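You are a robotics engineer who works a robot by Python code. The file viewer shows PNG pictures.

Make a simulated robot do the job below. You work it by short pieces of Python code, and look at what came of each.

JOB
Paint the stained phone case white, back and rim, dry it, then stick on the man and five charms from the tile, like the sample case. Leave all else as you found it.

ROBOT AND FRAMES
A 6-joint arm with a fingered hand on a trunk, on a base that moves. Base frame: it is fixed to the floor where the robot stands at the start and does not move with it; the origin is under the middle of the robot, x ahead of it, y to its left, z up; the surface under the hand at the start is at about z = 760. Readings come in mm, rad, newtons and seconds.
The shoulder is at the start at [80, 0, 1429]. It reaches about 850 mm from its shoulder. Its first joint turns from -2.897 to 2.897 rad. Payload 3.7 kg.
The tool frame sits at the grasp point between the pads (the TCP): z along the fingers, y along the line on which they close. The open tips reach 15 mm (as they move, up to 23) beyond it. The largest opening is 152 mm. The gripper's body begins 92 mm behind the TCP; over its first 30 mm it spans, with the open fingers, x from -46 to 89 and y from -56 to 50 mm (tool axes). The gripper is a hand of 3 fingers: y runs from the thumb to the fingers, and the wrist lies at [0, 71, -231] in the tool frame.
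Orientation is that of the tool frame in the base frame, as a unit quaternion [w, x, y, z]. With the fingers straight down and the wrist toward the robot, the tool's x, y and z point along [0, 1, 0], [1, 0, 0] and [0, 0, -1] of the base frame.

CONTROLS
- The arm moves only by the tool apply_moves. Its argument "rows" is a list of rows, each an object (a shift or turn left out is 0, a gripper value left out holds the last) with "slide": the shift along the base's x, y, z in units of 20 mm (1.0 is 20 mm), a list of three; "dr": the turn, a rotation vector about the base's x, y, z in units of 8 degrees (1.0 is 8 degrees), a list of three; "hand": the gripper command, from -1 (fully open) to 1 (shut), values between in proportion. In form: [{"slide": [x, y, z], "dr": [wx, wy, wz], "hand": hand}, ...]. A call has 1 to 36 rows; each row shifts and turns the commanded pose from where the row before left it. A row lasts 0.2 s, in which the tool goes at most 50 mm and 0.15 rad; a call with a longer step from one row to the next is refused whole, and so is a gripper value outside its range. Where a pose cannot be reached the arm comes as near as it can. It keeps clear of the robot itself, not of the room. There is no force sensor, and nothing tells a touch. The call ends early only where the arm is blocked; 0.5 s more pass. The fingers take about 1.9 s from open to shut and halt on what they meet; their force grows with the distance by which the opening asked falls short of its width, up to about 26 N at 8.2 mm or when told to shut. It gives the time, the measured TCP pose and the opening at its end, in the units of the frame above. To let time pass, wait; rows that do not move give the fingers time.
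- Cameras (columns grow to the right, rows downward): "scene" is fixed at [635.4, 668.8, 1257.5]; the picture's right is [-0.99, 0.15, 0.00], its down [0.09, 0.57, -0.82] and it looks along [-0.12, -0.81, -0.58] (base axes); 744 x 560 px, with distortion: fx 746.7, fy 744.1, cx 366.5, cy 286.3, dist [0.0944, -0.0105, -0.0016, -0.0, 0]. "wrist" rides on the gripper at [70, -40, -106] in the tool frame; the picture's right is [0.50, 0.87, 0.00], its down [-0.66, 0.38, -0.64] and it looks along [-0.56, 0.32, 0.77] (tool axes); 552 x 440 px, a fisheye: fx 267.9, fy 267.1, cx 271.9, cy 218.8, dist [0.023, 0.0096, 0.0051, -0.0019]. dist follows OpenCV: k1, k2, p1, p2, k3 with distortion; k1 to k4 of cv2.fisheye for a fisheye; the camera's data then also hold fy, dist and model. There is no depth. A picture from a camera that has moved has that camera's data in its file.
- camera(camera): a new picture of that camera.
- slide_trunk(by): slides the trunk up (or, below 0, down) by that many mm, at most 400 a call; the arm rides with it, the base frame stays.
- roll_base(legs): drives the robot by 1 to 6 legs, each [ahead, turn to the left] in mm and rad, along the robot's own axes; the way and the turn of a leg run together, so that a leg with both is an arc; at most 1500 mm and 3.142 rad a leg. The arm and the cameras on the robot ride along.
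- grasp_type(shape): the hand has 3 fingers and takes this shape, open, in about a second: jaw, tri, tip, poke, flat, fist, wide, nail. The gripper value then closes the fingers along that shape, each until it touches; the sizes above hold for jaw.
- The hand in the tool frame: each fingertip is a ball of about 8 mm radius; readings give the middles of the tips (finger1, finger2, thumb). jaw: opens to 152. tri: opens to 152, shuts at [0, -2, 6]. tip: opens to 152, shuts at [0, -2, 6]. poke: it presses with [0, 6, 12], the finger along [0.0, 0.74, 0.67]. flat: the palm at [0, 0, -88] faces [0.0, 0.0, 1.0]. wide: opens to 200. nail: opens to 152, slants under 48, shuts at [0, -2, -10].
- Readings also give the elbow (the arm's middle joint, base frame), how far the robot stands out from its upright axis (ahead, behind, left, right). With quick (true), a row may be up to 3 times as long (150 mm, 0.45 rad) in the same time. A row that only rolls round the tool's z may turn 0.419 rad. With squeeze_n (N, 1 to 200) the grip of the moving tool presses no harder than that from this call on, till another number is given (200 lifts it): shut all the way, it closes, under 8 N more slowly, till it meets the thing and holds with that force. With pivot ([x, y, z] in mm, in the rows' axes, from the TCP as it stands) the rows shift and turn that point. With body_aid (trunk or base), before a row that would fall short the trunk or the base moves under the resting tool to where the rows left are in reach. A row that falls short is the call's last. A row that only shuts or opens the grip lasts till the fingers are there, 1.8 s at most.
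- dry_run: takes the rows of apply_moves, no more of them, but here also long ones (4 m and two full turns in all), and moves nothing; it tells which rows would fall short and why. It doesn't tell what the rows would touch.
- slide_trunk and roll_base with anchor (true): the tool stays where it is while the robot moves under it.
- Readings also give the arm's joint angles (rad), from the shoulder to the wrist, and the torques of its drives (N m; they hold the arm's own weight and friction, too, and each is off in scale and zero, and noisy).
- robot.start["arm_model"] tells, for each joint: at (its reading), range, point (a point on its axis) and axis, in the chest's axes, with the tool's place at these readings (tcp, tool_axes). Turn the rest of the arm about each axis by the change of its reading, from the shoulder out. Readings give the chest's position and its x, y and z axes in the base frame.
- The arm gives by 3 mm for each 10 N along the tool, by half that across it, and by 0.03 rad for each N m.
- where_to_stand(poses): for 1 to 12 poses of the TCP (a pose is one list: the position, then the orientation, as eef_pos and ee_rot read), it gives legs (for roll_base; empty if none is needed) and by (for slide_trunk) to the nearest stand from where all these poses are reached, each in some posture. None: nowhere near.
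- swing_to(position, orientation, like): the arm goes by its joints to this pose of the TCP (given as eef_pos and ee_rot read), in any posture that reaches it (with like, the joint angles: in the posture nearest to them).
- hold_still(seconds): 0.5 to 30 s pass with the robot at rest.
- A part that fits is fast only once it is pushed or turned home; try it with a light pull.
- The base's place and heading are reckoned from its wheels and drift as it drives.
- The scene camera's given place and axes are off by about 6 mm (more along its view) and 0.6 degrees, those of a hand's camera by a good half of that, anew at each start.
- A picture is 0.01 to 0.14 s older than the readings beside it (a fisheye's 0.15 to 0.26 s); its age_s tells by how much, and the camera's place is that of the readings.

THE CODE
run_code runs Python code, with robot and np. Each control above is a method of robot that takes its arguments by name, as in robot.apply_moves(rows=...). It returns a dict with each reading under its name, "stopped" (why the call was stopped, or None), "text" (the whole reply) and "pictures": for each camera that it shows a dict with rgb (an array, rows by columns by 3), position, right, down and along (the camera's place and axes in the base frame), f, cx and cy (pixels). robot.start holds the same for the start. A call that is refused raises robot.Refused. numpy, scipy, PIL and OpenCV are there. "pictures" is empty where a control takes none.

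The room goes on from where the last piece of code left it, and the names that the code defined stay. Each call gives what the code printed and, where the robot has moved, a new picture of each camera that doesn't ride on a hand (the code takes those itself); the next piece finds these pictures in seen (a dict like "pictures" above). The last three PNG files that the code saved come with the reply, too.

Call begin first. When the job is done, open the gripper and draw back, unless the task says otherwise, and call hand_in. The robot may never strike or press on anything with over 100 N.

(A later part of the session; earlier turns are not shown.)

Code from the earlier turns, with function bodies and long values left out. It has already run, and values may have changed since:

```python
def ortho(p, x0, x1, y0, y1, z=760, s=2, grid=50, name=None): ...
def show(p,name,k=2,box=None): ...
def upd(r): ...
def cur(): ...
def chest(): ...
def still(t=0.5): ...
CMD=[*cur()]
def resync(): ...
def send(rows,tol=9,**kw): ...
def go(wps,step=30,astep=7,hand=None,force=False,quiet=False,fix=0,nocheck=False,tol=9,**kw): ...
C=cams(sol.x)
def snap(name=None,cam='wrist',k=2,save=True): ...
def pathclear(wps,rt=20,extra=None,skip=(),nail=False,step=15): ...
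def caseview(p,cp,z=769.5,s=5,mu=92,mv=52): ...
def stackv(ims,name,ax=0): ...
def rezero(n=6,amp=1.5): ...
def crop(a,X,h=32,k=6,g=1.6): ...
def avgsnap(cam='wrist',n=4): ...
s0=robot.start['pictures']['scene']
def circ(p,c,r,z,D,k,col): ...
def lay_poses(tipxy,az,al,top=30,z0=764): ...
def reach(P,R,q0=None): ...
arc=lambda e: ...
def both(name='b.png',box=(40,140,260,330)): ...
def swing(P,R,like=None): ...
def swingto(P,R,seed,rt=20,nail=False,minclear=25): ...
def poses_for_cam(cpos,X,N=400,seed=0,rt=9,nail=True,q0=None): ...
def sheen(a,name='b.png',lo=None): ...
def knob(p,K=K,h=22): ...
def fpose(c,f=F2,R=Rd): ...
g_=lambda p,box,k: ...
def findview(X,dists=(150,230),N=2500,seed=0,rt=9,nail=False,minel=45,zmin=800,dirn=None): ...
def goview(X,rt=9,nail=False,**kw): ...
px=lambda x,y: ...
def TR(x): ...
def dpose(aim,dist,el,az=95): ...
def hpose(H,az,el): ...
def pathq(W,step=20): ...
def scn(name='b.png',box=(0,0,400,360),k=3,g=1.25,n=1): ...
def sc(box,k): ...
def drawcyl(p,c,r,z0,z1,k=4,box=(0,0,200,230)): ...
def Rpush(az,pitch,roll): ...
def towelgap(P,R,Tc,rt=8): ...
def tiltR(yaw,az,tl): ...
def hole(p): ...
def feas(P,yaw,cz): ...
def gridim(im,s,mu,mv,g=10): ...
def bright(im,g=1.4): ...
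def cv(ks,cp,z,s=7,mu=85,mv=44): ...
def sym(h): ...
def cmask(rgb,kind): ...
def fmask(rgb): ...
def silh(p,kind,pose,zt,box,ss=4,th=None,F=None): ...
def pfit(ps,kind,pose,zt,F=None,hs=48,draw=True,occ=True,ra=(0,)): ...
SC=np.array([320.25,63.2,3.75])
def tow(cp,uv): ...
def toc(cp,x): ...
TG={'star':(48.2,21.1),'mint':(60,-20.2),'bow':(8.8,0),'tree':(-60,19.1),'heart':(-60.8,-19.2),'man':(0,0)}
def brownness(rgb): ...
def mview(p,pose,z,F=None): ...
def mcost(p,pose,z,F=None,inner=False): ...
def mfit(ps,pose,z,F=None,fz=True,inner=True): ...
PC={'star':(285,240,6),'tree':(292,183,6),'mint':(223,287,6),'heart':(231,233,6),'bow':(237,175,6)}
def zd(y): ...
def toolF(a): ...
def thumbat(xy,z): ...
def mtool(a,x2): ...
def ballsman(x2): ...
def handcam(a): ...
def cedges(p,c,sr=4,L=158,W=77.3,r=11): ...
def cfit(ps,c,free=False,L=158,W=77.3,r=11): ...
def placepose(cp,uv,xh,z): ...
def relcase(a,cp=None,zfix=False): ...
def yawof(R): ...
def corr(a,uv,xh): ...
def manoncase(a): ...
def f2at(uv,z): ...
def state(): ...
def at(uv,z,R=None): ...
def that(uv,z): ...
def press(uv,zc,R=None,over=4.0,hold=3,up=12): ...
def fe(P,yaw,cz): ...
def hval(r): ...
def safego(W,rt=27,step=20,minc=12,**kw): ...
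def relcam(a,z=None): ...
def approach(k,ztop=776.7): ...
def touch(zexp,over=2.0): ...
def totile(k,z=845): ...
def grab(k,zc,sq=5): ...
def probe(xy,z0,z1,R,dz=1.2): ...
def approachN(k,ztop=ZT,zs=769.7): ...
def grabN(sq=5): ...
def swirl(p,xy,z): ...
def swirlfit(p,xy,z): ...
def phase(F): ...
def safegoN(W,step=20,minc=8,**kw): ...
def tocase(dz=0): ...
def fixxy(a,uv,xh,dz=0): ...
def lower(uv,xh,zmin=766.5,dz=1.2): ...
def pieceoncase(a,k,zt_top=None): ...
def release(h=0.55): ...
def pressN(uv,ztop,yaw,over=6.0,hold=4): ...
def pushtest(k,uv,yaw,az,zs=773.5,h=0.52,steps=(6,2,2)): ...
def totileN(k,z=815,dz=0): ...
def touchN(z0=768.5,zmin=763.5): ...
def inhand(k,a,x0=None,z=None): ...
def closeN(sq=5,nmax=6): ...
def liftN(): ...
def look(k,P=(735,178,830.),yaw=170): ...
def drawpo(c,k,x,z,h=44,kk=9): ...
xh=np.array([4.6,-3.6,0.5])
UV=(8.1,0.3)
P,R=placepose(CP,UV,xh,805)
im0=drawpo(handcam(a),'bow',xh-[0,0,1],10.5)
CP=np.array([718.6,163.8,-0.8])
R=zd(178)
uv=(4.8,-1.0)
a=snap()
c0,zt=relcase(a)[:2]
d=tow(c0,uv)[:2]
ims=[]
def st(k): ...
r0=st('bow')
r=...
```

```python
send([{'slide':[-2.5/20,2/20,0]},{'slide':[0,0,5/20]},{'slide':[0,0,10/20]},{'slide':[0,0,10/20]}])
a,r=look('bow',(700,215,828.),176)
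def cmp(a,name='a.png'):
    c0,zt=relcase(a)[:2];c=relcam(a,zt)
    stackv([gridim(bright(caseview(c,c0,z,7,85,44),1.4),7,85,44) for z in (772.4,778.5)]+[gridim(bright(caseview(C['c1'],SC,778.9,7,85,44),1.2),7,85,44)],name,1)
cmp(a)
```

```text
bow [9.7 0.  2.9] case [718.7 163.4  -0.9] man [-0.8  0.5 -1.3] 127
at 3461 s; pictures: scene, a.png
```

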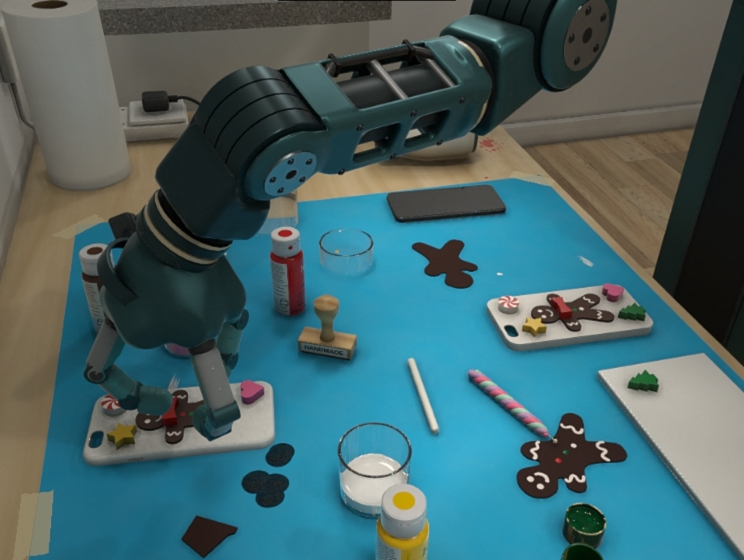

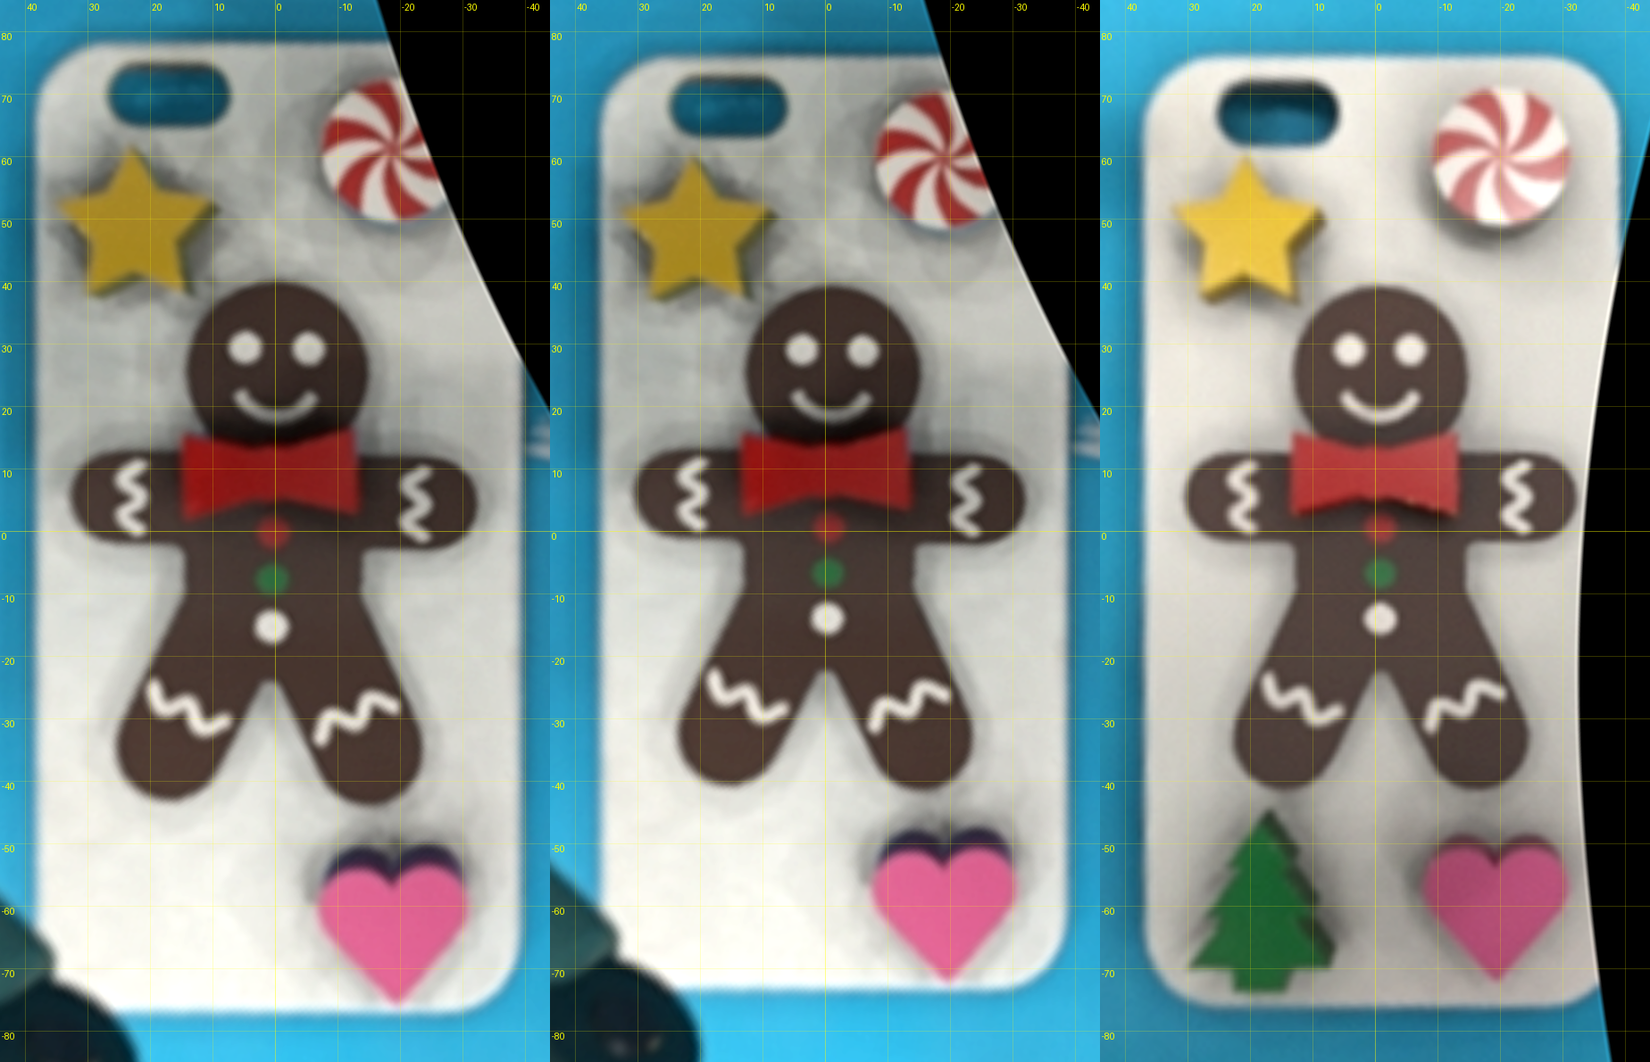

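```python
CP=np.array([718.7,163.6,-0.8])
send([{'hand':1.0}]*2,squeeze_n=15);send([{'hand':1.0}])
a1=pressN((9.4,0.0),780.3,178)
pushtest('bow',(7.0,0.0),178,178,zs=776.5,h=0.55,steps=(11,2.5,2.5))
```

```text
rezero [ 0.28 -1.24 -0.9 ] [0.29 0.36 0.22] sd [0.7  0.53 0.46]
off [-0.4  0.9]
cmd 773.3 [728.8 163.7 780.7] [-4.  -2.2] [[5.5, 4.0, -10.0], [-4.4, 2.7, -10.2], [0.3, -6.4, -10.0]]
0 piece [ 9.1 -0.3  6.1] hand on case [ 6.8 -0.2] case [718.7 163.8  -0.6]
11 piece [ 9.1 -0.4  2.2] hand on case [-3.8  0.4] case [719.3 162.7  -0.6]
2.5 piece [ 9.1 -0.3  1.6] hand on case [-3.4  0.3] case [715.3 163.5  -0.6]
2.5 piece [ 9.  -0.3  2.8] hand on case [-3.3  0.5] case [712.8 162.6  -0.5]
at 3487 s; pictures: scene, a.png
```

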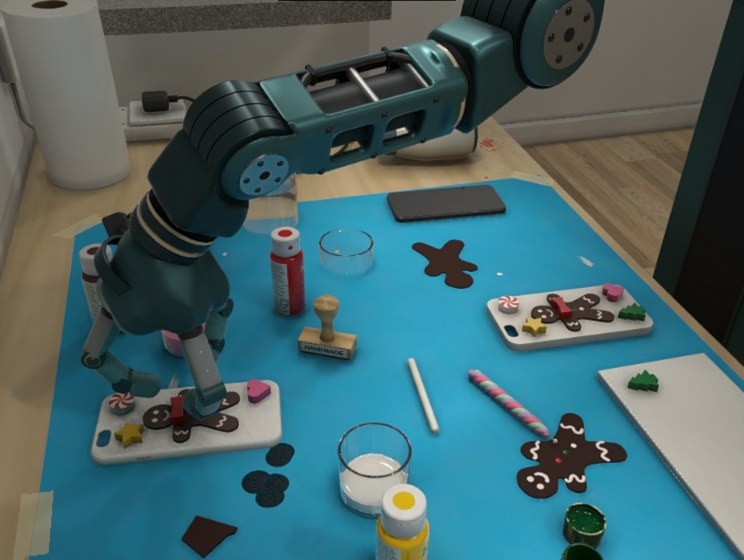

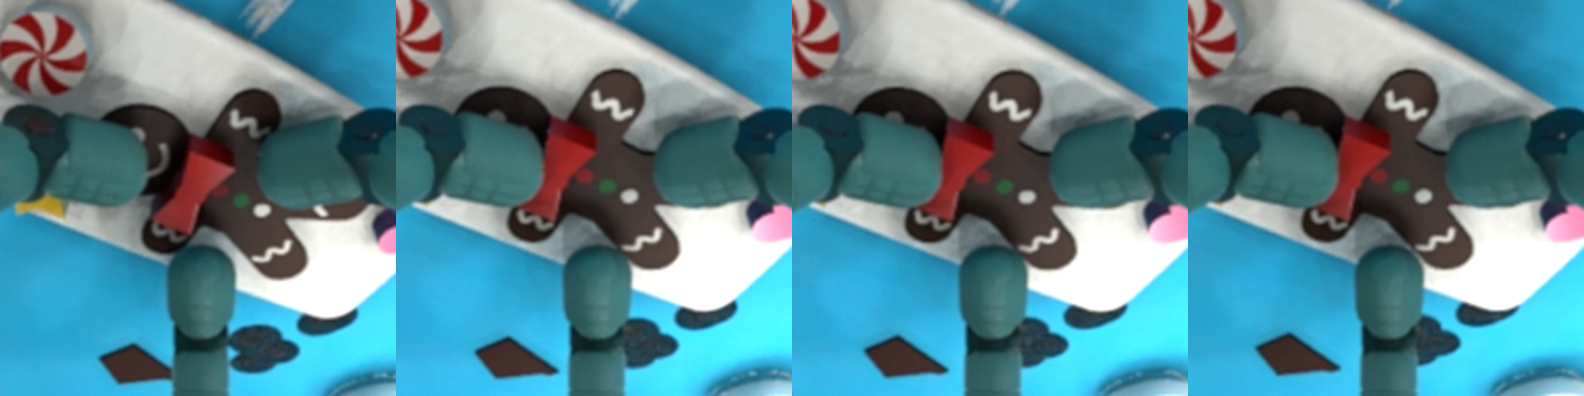

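```python
CP=np.array([712.9,162.9,-0.5])
send([{'hand':0.6}]*2,squeeze_n=5)
c,Rc=chest()
for cz in (1425,1445,1465):
    print(cz,[fe(np.r_[289,180,z],127,cz) for z in (765,792,810)])
totileN('tree',z=815,dz=65);still();a=avgsnap(n=3);x,f,ims=pfit([a],'tree',PC['tree'],776.2);print(x,f);PC['tree']=x
stackv([bright(ortho(a,250,335,135,225,768,7,10),1.2)],'a.png')
```

```text
1425 ['0/1.51/-1.97/-0.59', '9/1.64/-2.01/-0.64', '20/1.73/-2.01/-0.69']
1445 ['0/1.40/-1.89/-0.55', '0/1.54/-1.99/-0.60', '8/1.63/-2.01/-0.64']
1465 ['0/1.29/-1.81/-0.52', '0/1.44/-1.92/-0.57', '0/1.53/-1.98/-0.59']
[600.1 168.6 928.7] [ 190.5   -0.8 1449.9]
[295.96 180.82   6.32] 29.17762511571214
at 3496 s; pictures: scene, a.png
```

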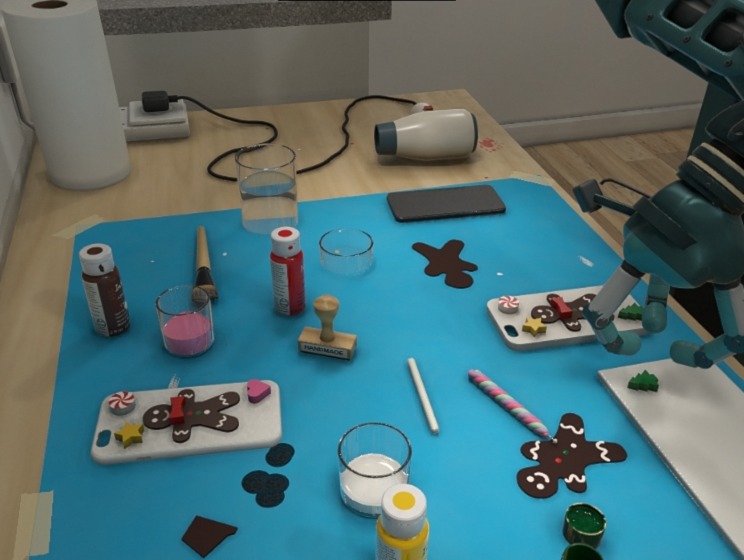

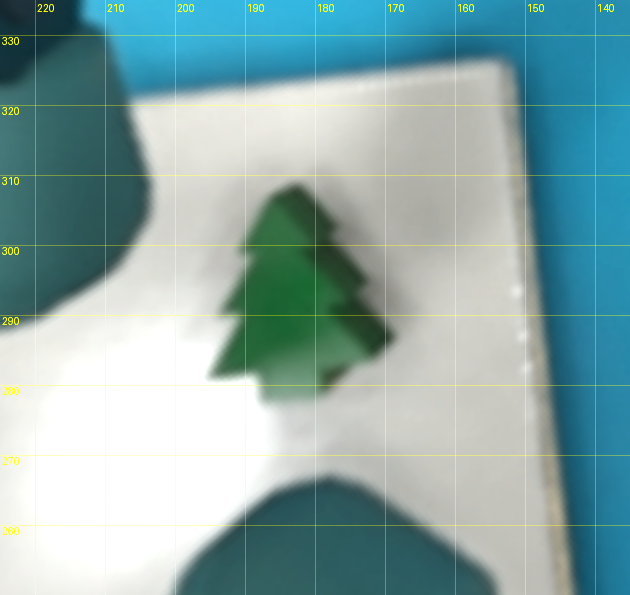

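```python
safegoN([(np.r_[291,180,800],zd(150))],step=10,quiet=True)
a,ims=approachN('tree',zs=768);touchN();a1=snap();a0=closeN()
stackv(ims+[crop(handcam(p),np.array([0,0,6.]),64,2.5,1.4) for p in (a1,a0)],'a.png',1)
```

```text
rezero [0.31 1.   1.67] [ 0.04 -0.02 -0.32] sd [0.6  0.38 0.75]
rel [ 6.03 -0.17  5.04] d [ 1.05 -0.61] dy -1.4 z 781.6 19
rel [5.64 1.83 7.11] d [0.68 1.21] dy 1.8 z 772.6 63
767.3 767.0 [ 0.4 -0.2] [0. 0. 0.]
766.1 765.0 [ 0.3 -0.2] [ 0.   0.  -0.3]
19.1 [[14.7, 7.8, -10.1], [-13.9, 7.9, -9.0], [-0.5, -16.8, -10.1]] 764.9
17.2 [[13.9, 8.2, -11.0], [-13.2, 7.8, -11.2], [-0.2, -16.5, -11.5]] 764.5
16.7 [[13.9, 8.2, -11.0], [-13.2, 7.8, -11.2], [0.5, -15.9, -11.1]] 764.5
16.7 [[13.9, 8.2, -11.0], [-13.2, 7.8, -11.2], [0.5, -15.9, -11.1]] 764.5
at 3509 s; pictures: scene, a.png
```

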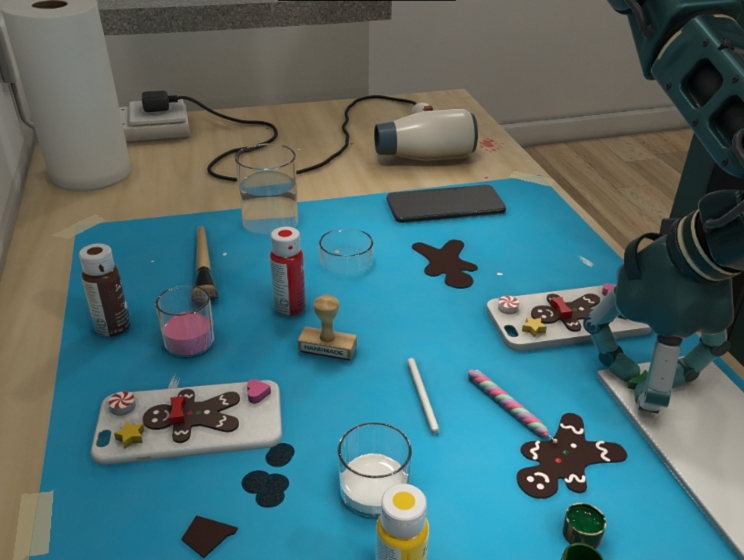

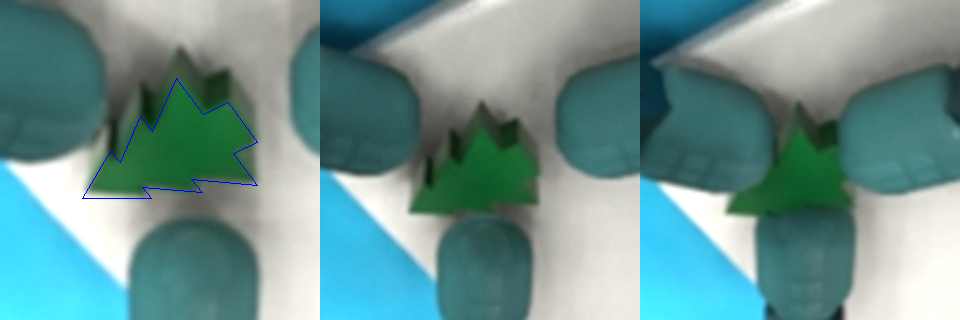

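```python
x1=inhand('tree',a1,z=10.8);print('before closing',x1[:2])
a=liftN();xh,f,ims=inhand('tree',a,x1[0],z=10.8);print(xh,f)
stackv([drawpo(handcam(a1),'tree',x1[0],10.8),drawpo(handcam(a),'tree',xh,10.8)],'a.png',1)
```

```text
before closing (array([ 1.23,  4.07, 62.12]), np.float64(54.437384647701606))
17.0 [[13.9, 8.2, -11.0], [-13.2, 7.8, -11.2], [0.5, -15.9, -11.1]]
[ 1.91  4.44 59.2 ] 8.74177688147303
at 3511 s; pictures: scene, a.png
```

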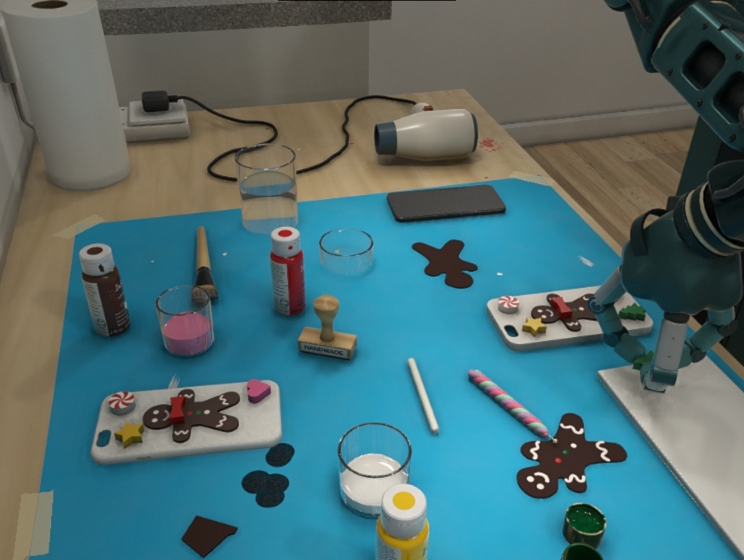

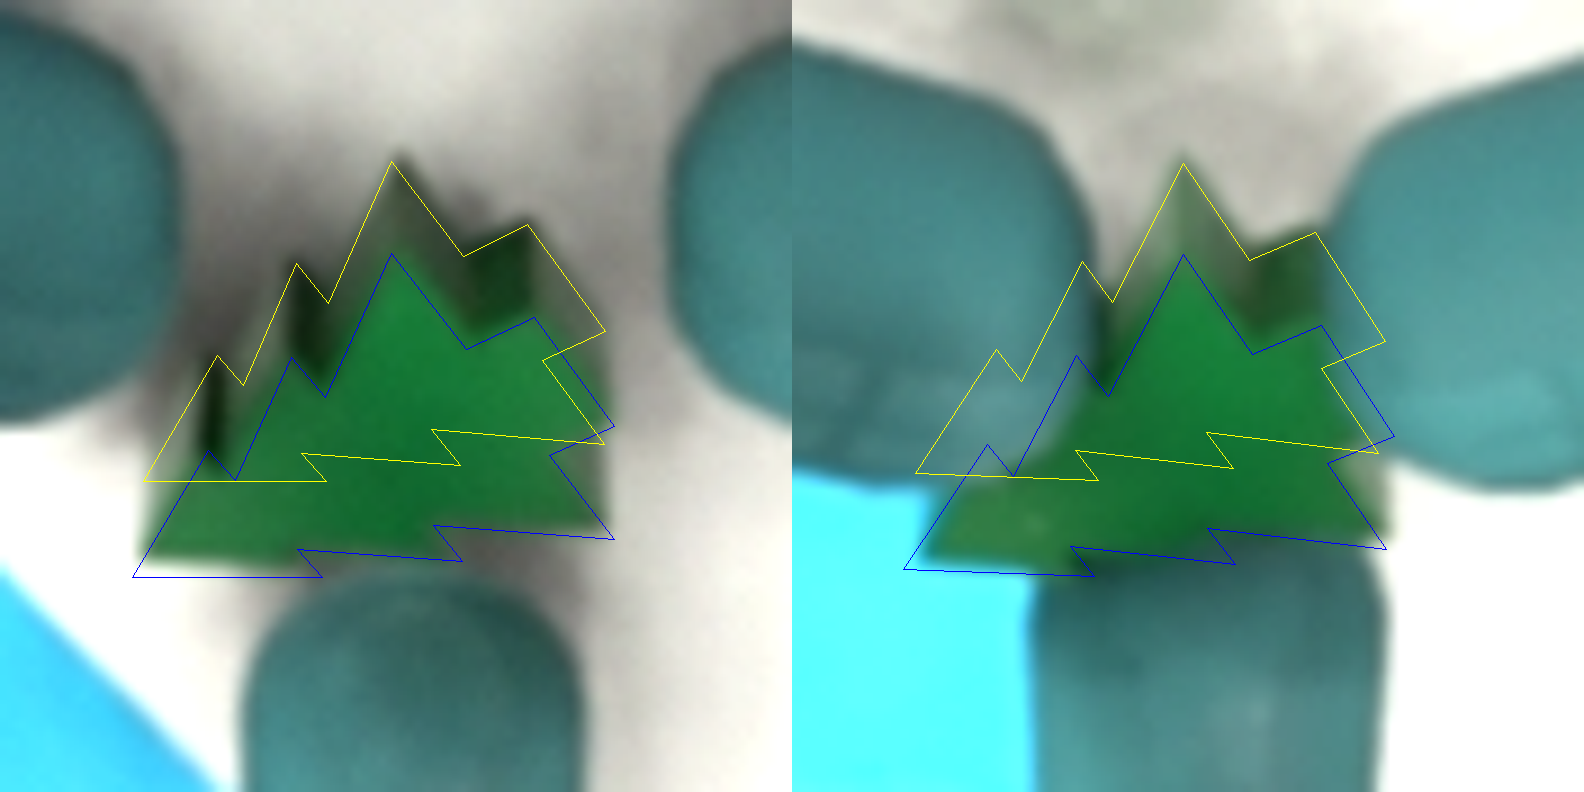

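```python
xh=np.array([1.6,4.1,59.5]);UV=(-59.8,18.9)
safegoN([(np.r_[CMD[0][:2],805],zd(150)),(np.r_[300,190,825],zd(175))],step=10,quiet=True)
safegoN([(np.array([430,190,880.]),zd(175)),(np.array([610,170,940.]),zd(165))],step=20,quiet=True)
upd(robot.slide_trunk(by=-85));resync();print(cur()[0],chest()[0])
P,R=placepose(CP,UV,xh,803);print(P,yawof(R))
safegoN([(np.array([650,180,845.]),zd(125)),(P,R)],step=14,quiet=True);rezero(4)
go([(P-[0,0,19],R)],step=5,quiet=True)
still();a=avgsnap(n=3);print(inhand('tree',a,xh,z=10.8)[:2])
a=fixxy(a,UV,xh,-5);a=fixxy(a,UV,xh,-4);a=lower(UV,xh,769.3);show(a,'a.png',2.4)
```

```text
[606.1 170.5 856.2] [ 189.4   -0.3 1364.1]
[648.92 181.66 803.  ] 119.99999999999999
rezero [ 1.23 -1.23 -1.7 ] [-0.11 -0.03  0.02] sd [0.26 0.54 0.19]
(array([ 1.31,  3.85, 57.57]), np.float64(5.865334173016004))
now [-59.9  18.1   0.4] zt 784.3 90 0.06
now [-60.   18.3  -0.1] zt 778.7 91 0.06
773.8 773.4 zt 774.0 [-60.   18.6  -0.1] [0.1 0.1] [-9.7, -10.2, -10.1]
772.6 772.8 zt 772.9 [-59.9  18.7  -0.1] [0.3 0.1] [-10.8, -10.2, -10.1]
771.4 771.8 zt 771.9 [-59.9  18.8  -0.1] [0.4 0.4] [-11.1, -10.2, -10.1]
770.2 771.0 zt 770.8 [-59.8  18.8  -0.1] [-0.1  0. ] [-11.1, -10.2, -10.1]
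at 3534 s; pictures: scene, a.png
```

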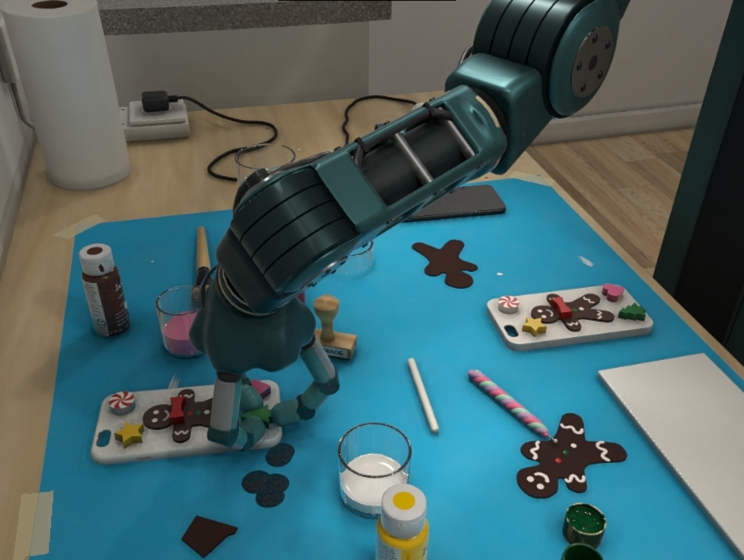

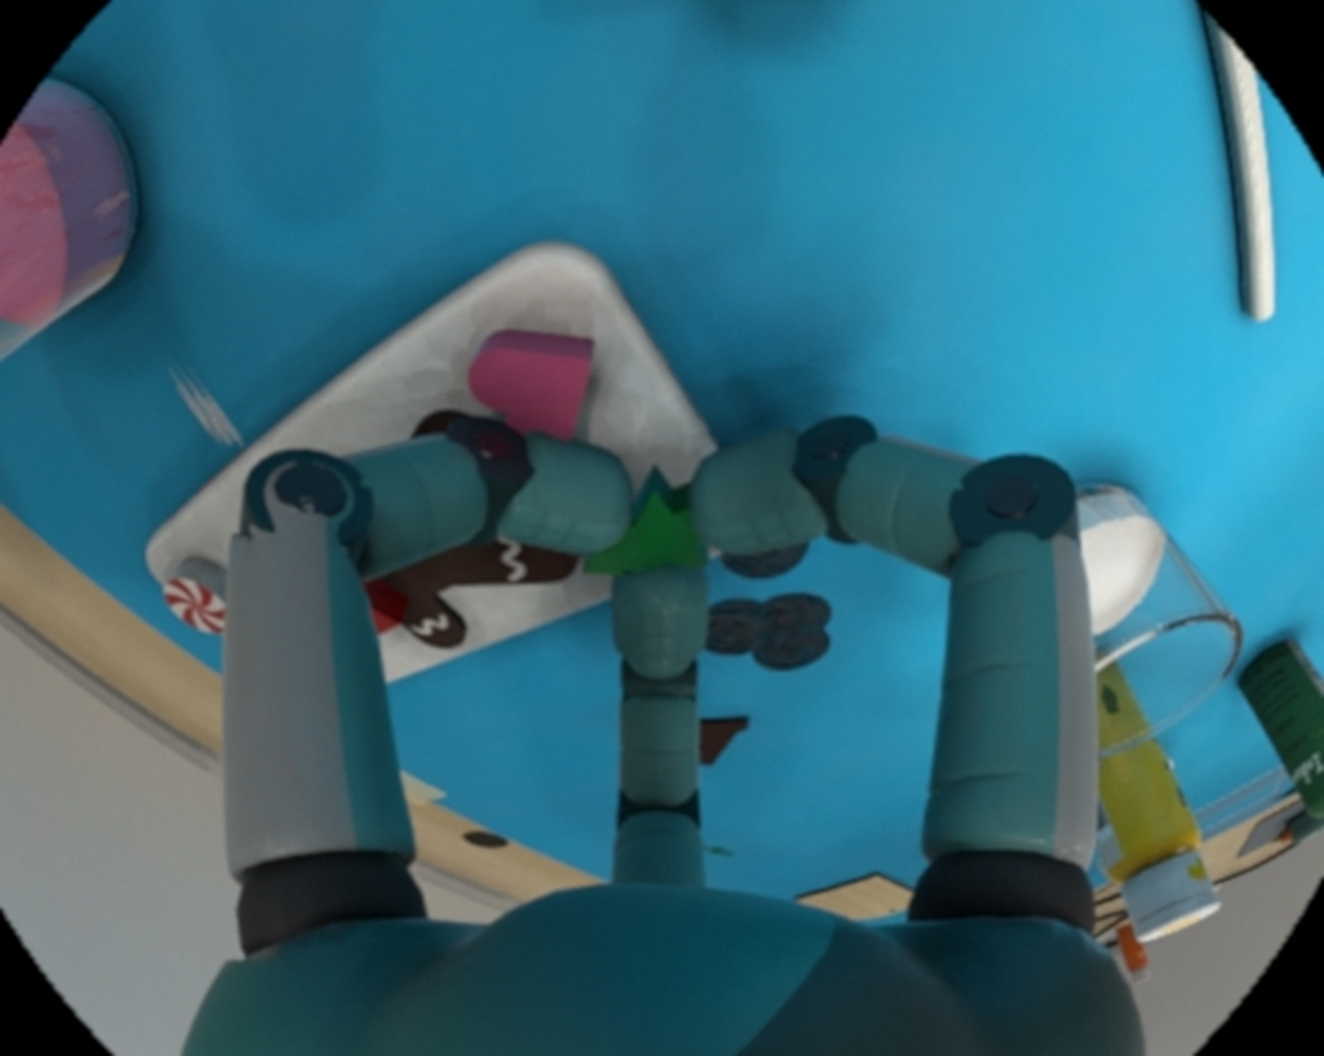

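```python
send([{'slide':[0,0,-1.2/20],'dr':[0,0,1/8]}]);release(0.65)
safegoN([(CMD[0]+[0,0,15],zd(140))],step=10,quiet=True)
a,r=look('tree',(660,215,828.),174);cmp(a);stackv(r[2],'b.png')
```

```text
[[18.4, 11.5, -10.1], [-17.6, 11.0, -10.1], [0.1, -21.4, -10.2]]
tree [-59.2  19.9   0.1] case [712.2 161.7  -0.3] man [-0.6  0.5 -1.2] 14
at 3541 s; pictures: scene, a.png, b.png
```

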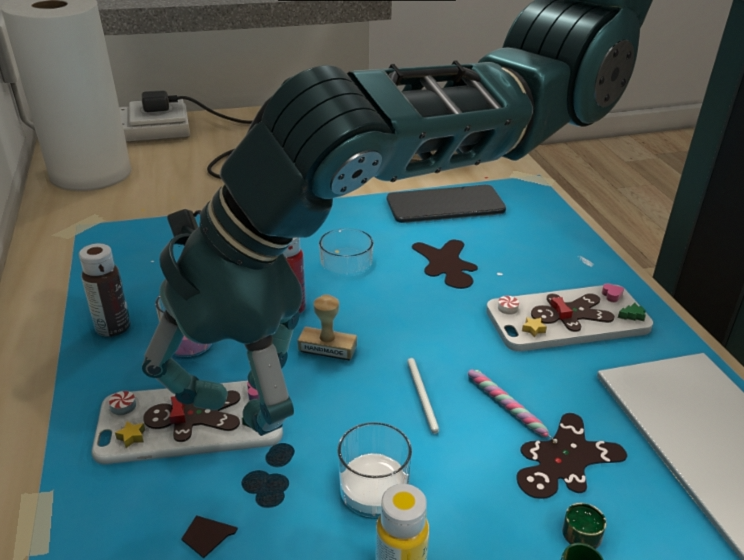

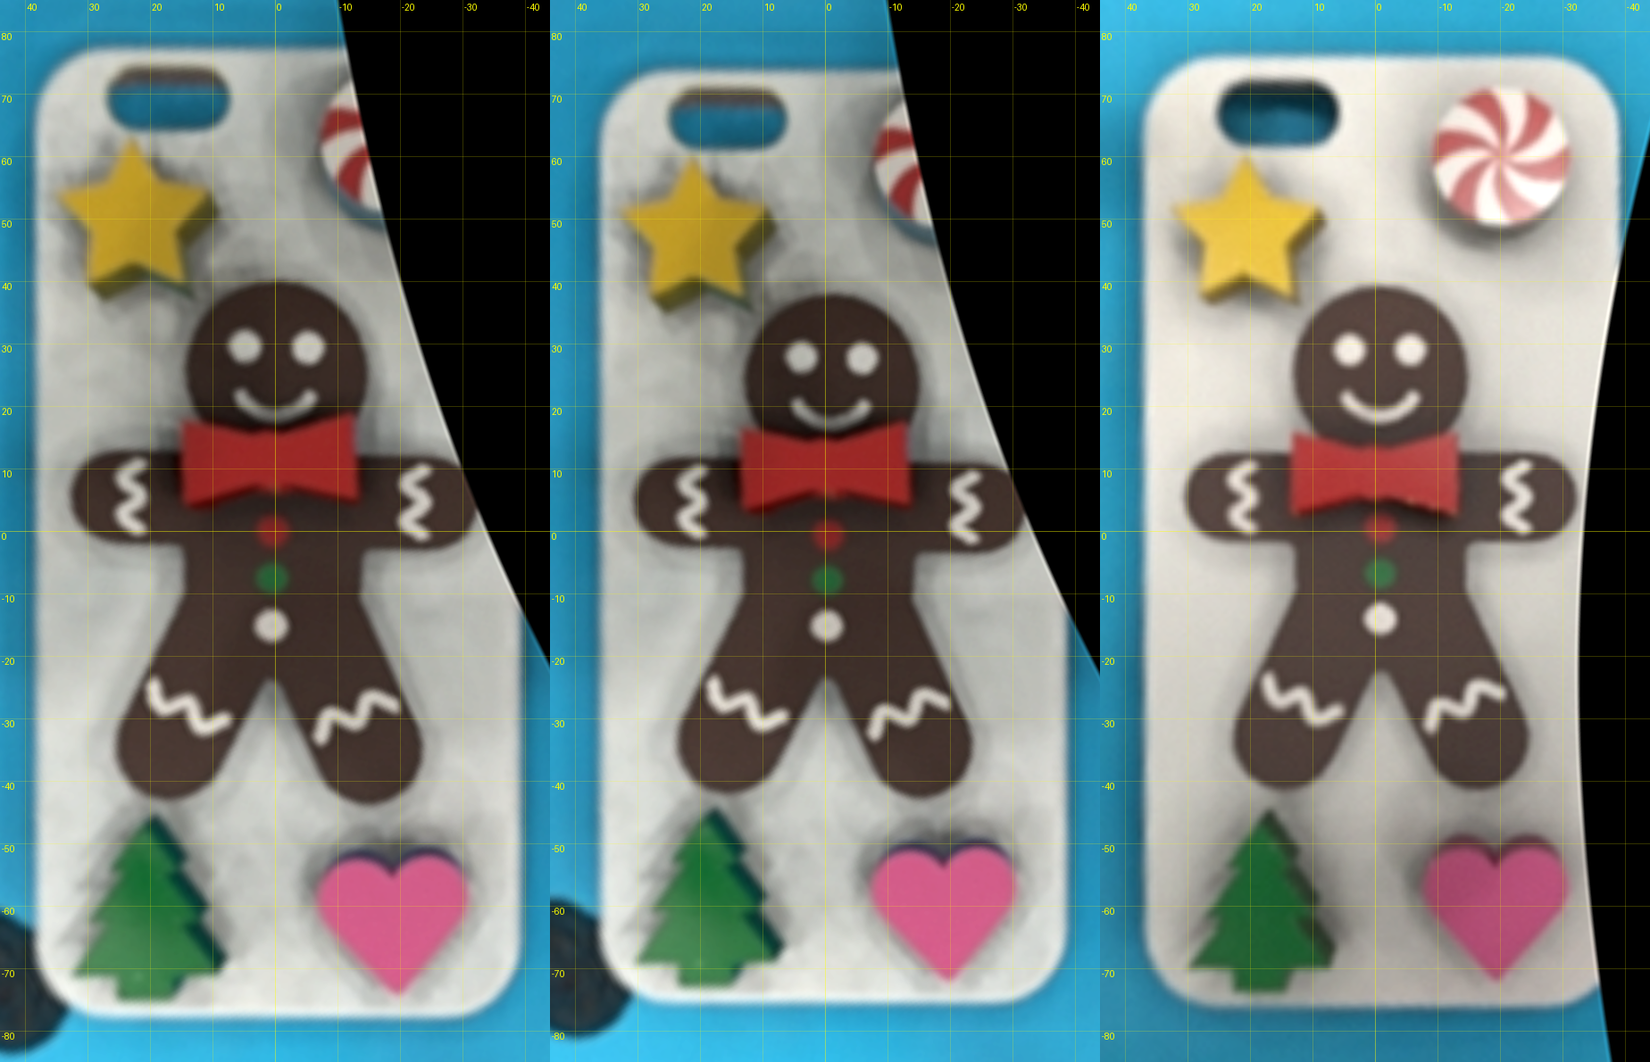

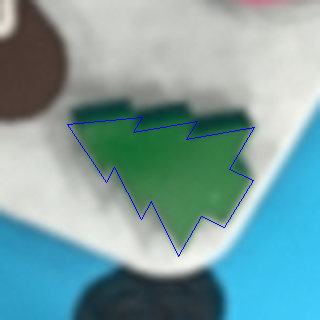

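```python
CP=np.array([712.5,162.2,-0.4])
send([{'hand':1.0}]*2,squeeze_n=15);send([{'hand':1.0}])
a1=pressN((-62,19.9),777.8,174)
safegoN([at((-62,20),805,zd(125))],step=10,quiet=True)
pushtest('tree',(-64,19.9),120,0,zs=774.5,h=0.58,steps=(8,2,2))
```

```text
rezero [0.58 0.39 0.3 ] [ 0.24 -0.13 -0.  ] sd [0.62 0.44 0.89]
off [-0.8  0.2]
cmd 770.8 [651.  183.2 776.1] [-2.9 -2.3] [[6.2, 2.7, -10.4], [-5.8, 3.0, -10.0], [0.8, -6.0, -11.1]]
0 piece [-59.   19.8   0.9] hand on case [-63.1  19.9] case [713.2 163.3  -0. ]
8 piece [-59.   19.9   1.7] hand on case [-54.8  19.8] case [712.6 163.9  -0. ]
2 piece [-58.9  19.9   1.4] hand on case [-54.   19.5] case [714.4 163.9  -0.3]
2 piece [-58.9  19.9   1.3] hand on case [-54.   19.1] case [715.5 164.1  -0.7]
at 3567 s; pictures: scene, a.png
```

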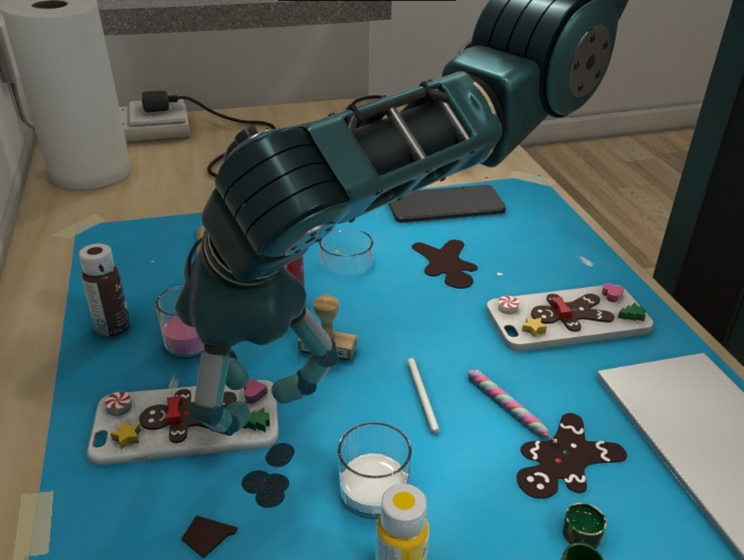

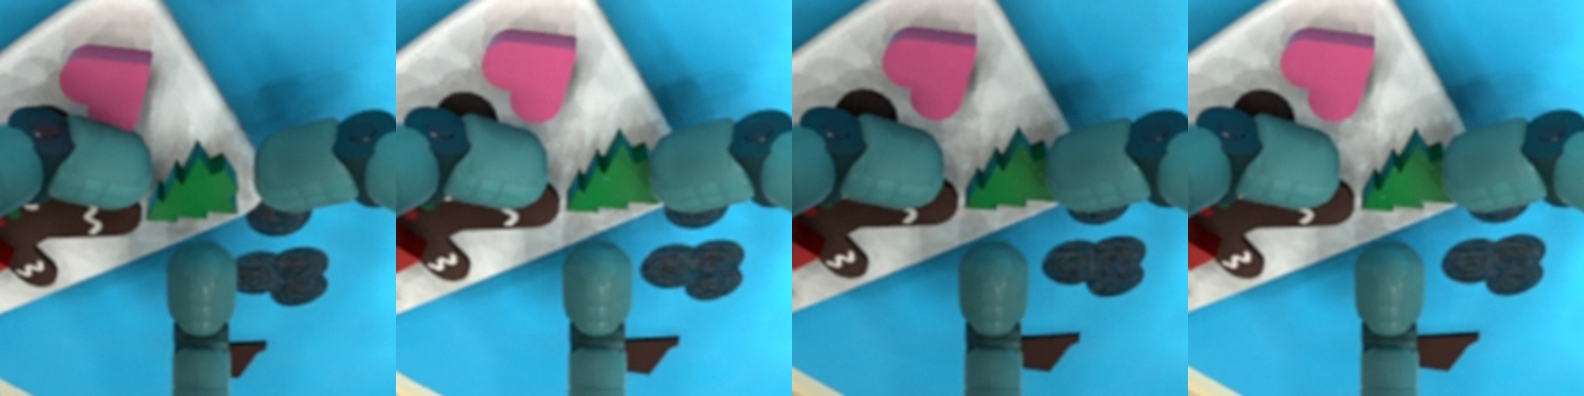

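```python
CP=np.array([715.5,164.1,-0.7])
safegoN([(CMD[0]+[0,0,25],zd(150)),(np.array([690,215,860.]),zd(176))],step=12,quiet=True)
send([{'hand':-0.5}]*2,squeeze_n=26);still();a=avgsnap(n=4);C['fin']=a
for k in ('mint','star','bow','heart','tree'): print(k,pieceoncase(a,k)[0].round(1),TG[k])
print('man',manoncase(a)[0].round(1),'case',manoncase(a)[3].round(1))
c0,zt=relcase(a)[:2];c=relcam(a,zt)
stackv([bright(caseview(c,c0,774,8,88,48),1.45),bright(caseview(C['c0'],SC,774,8,88,48),1.2)],'a.png',1)
```

```text
mint [ 59.6 -18.9  -6. ] (60, -20.2)
star [48.1 21.5  1.5] (48.2, 21.1)
bow [10.2  0.1  2.7] (8.8, 0)
heart [-61.6 -19.2   3.4] (-60.8, -19.2)
tree [-59.5  20.1   1.1] (-60, 19.1)
man [-0.7  0.5 -1.2] case [715.3 162.4  -0.6]
at 3572 s; pictures: scene, a.png
```

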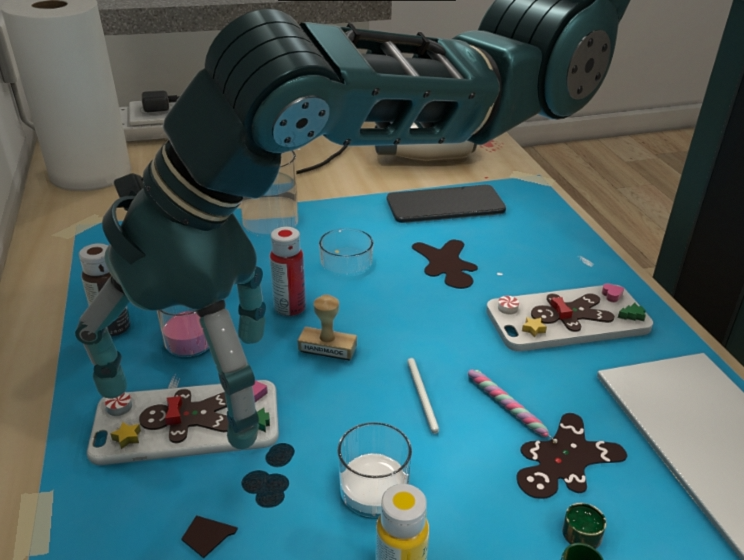

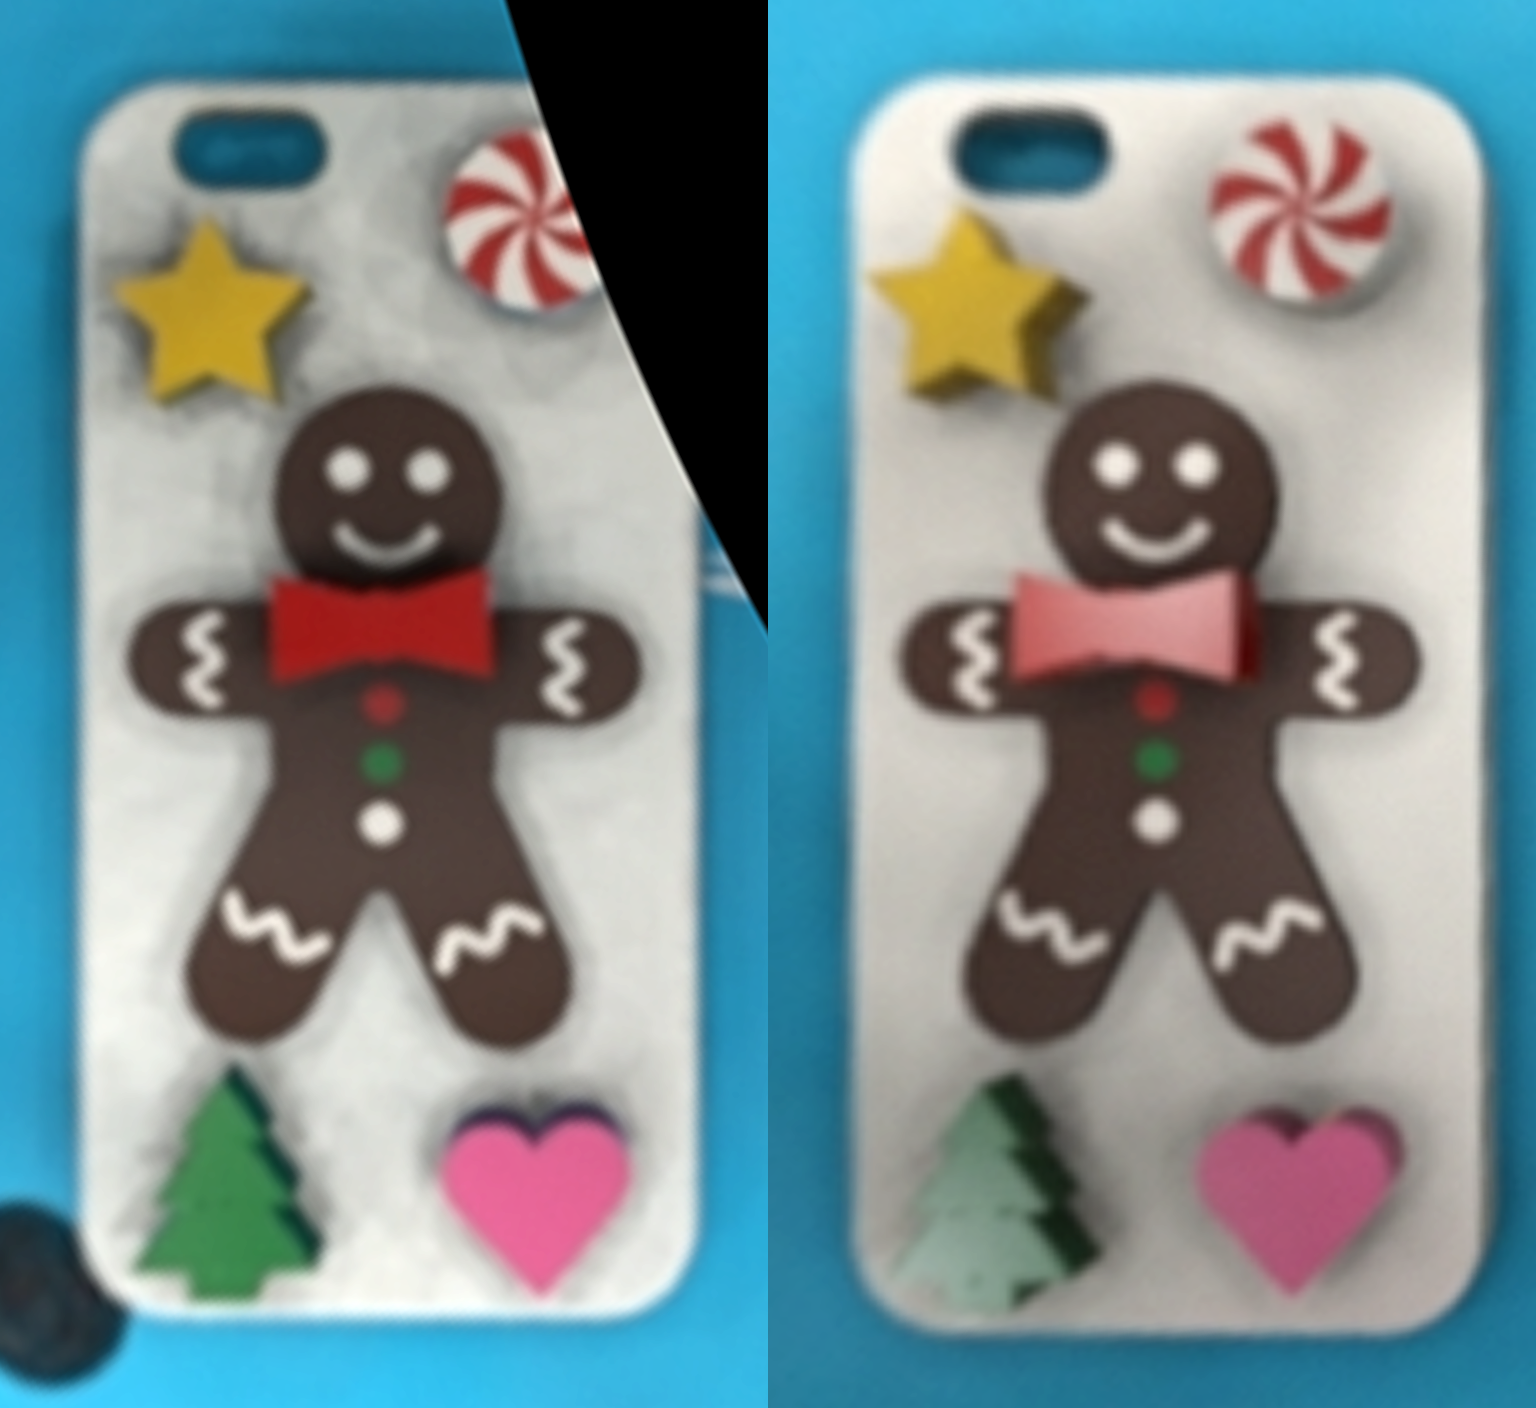

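```python
import inspect
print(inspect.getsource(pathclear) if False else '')
W=[(np.array([680,200,930.]),zd(176)),(np.array([520,150,960.]),zd(178))]
try:
    print(pathclear(W,70))
except Exception as e:
    print('err',e)
print(cur() if callable(cur) else cur)
print(CMD)
```

```text
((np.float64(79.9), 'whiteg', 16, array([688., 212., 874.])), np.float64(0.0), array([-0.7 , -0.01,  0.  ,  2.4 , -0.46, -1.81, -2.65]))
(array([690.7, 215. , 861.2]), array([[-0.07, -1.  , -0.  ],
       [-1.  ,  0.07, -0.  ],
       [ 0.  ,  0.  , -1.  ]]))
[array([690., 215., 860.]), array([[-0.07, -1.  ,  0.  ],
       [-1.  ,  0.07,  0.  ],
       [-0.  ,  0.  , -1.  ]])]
at 3572 s; pictures: none, as the robot has not moved
```

```python
r=go(W,step=25)
r=send([{'hand':-1}]*2)
print(cur())
from PIL import Image
p=robot.camera(camera='scene')
im=p['pictures']['scene']['rgb']
s0im = s0['rgb'] if isinstance(s0,dict) and 'rgb' in s0 else (s0 if isinstance(s0,np.ndarray) else robot.start['pictures']['scene']['rgb'])
both=np.vstack([np.asarray(s0im).astype(np.uint8),im.astype(np.uint8)])
Image.fromarray(both).resize((both.shape[1]*3//2,both.shape[0]*3//2),Image.LANCZOS).save('final_cmp.png')
w=robot.camera(camera='wrist')['pictures']['wrist']['rgb']
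Image.fromarray(w.astype(np.uint8)).resize((1104,880),Image.LANCZOS).save('final_wrist.png')
```

```text
t 3574.6 at [518.1 151.5 960.7] err [-1.9  1.5  0.7] aerr [ 0.08 -0.24 -0.11] gap 111.2 q [-0.72 -0.01  0.    2.41 -0.47 -1.81 -2.64]
(array([518.3, 151.1, 959.6]), array([[-0.04, -1.  ,  0.  ],
       [-1.  ,  0.04,  0.  ],
       [-0.  ,  0.  , -1.  ]]))
at 3576 s; pictures: scene, final_cmp.png, final_wrist.png
```

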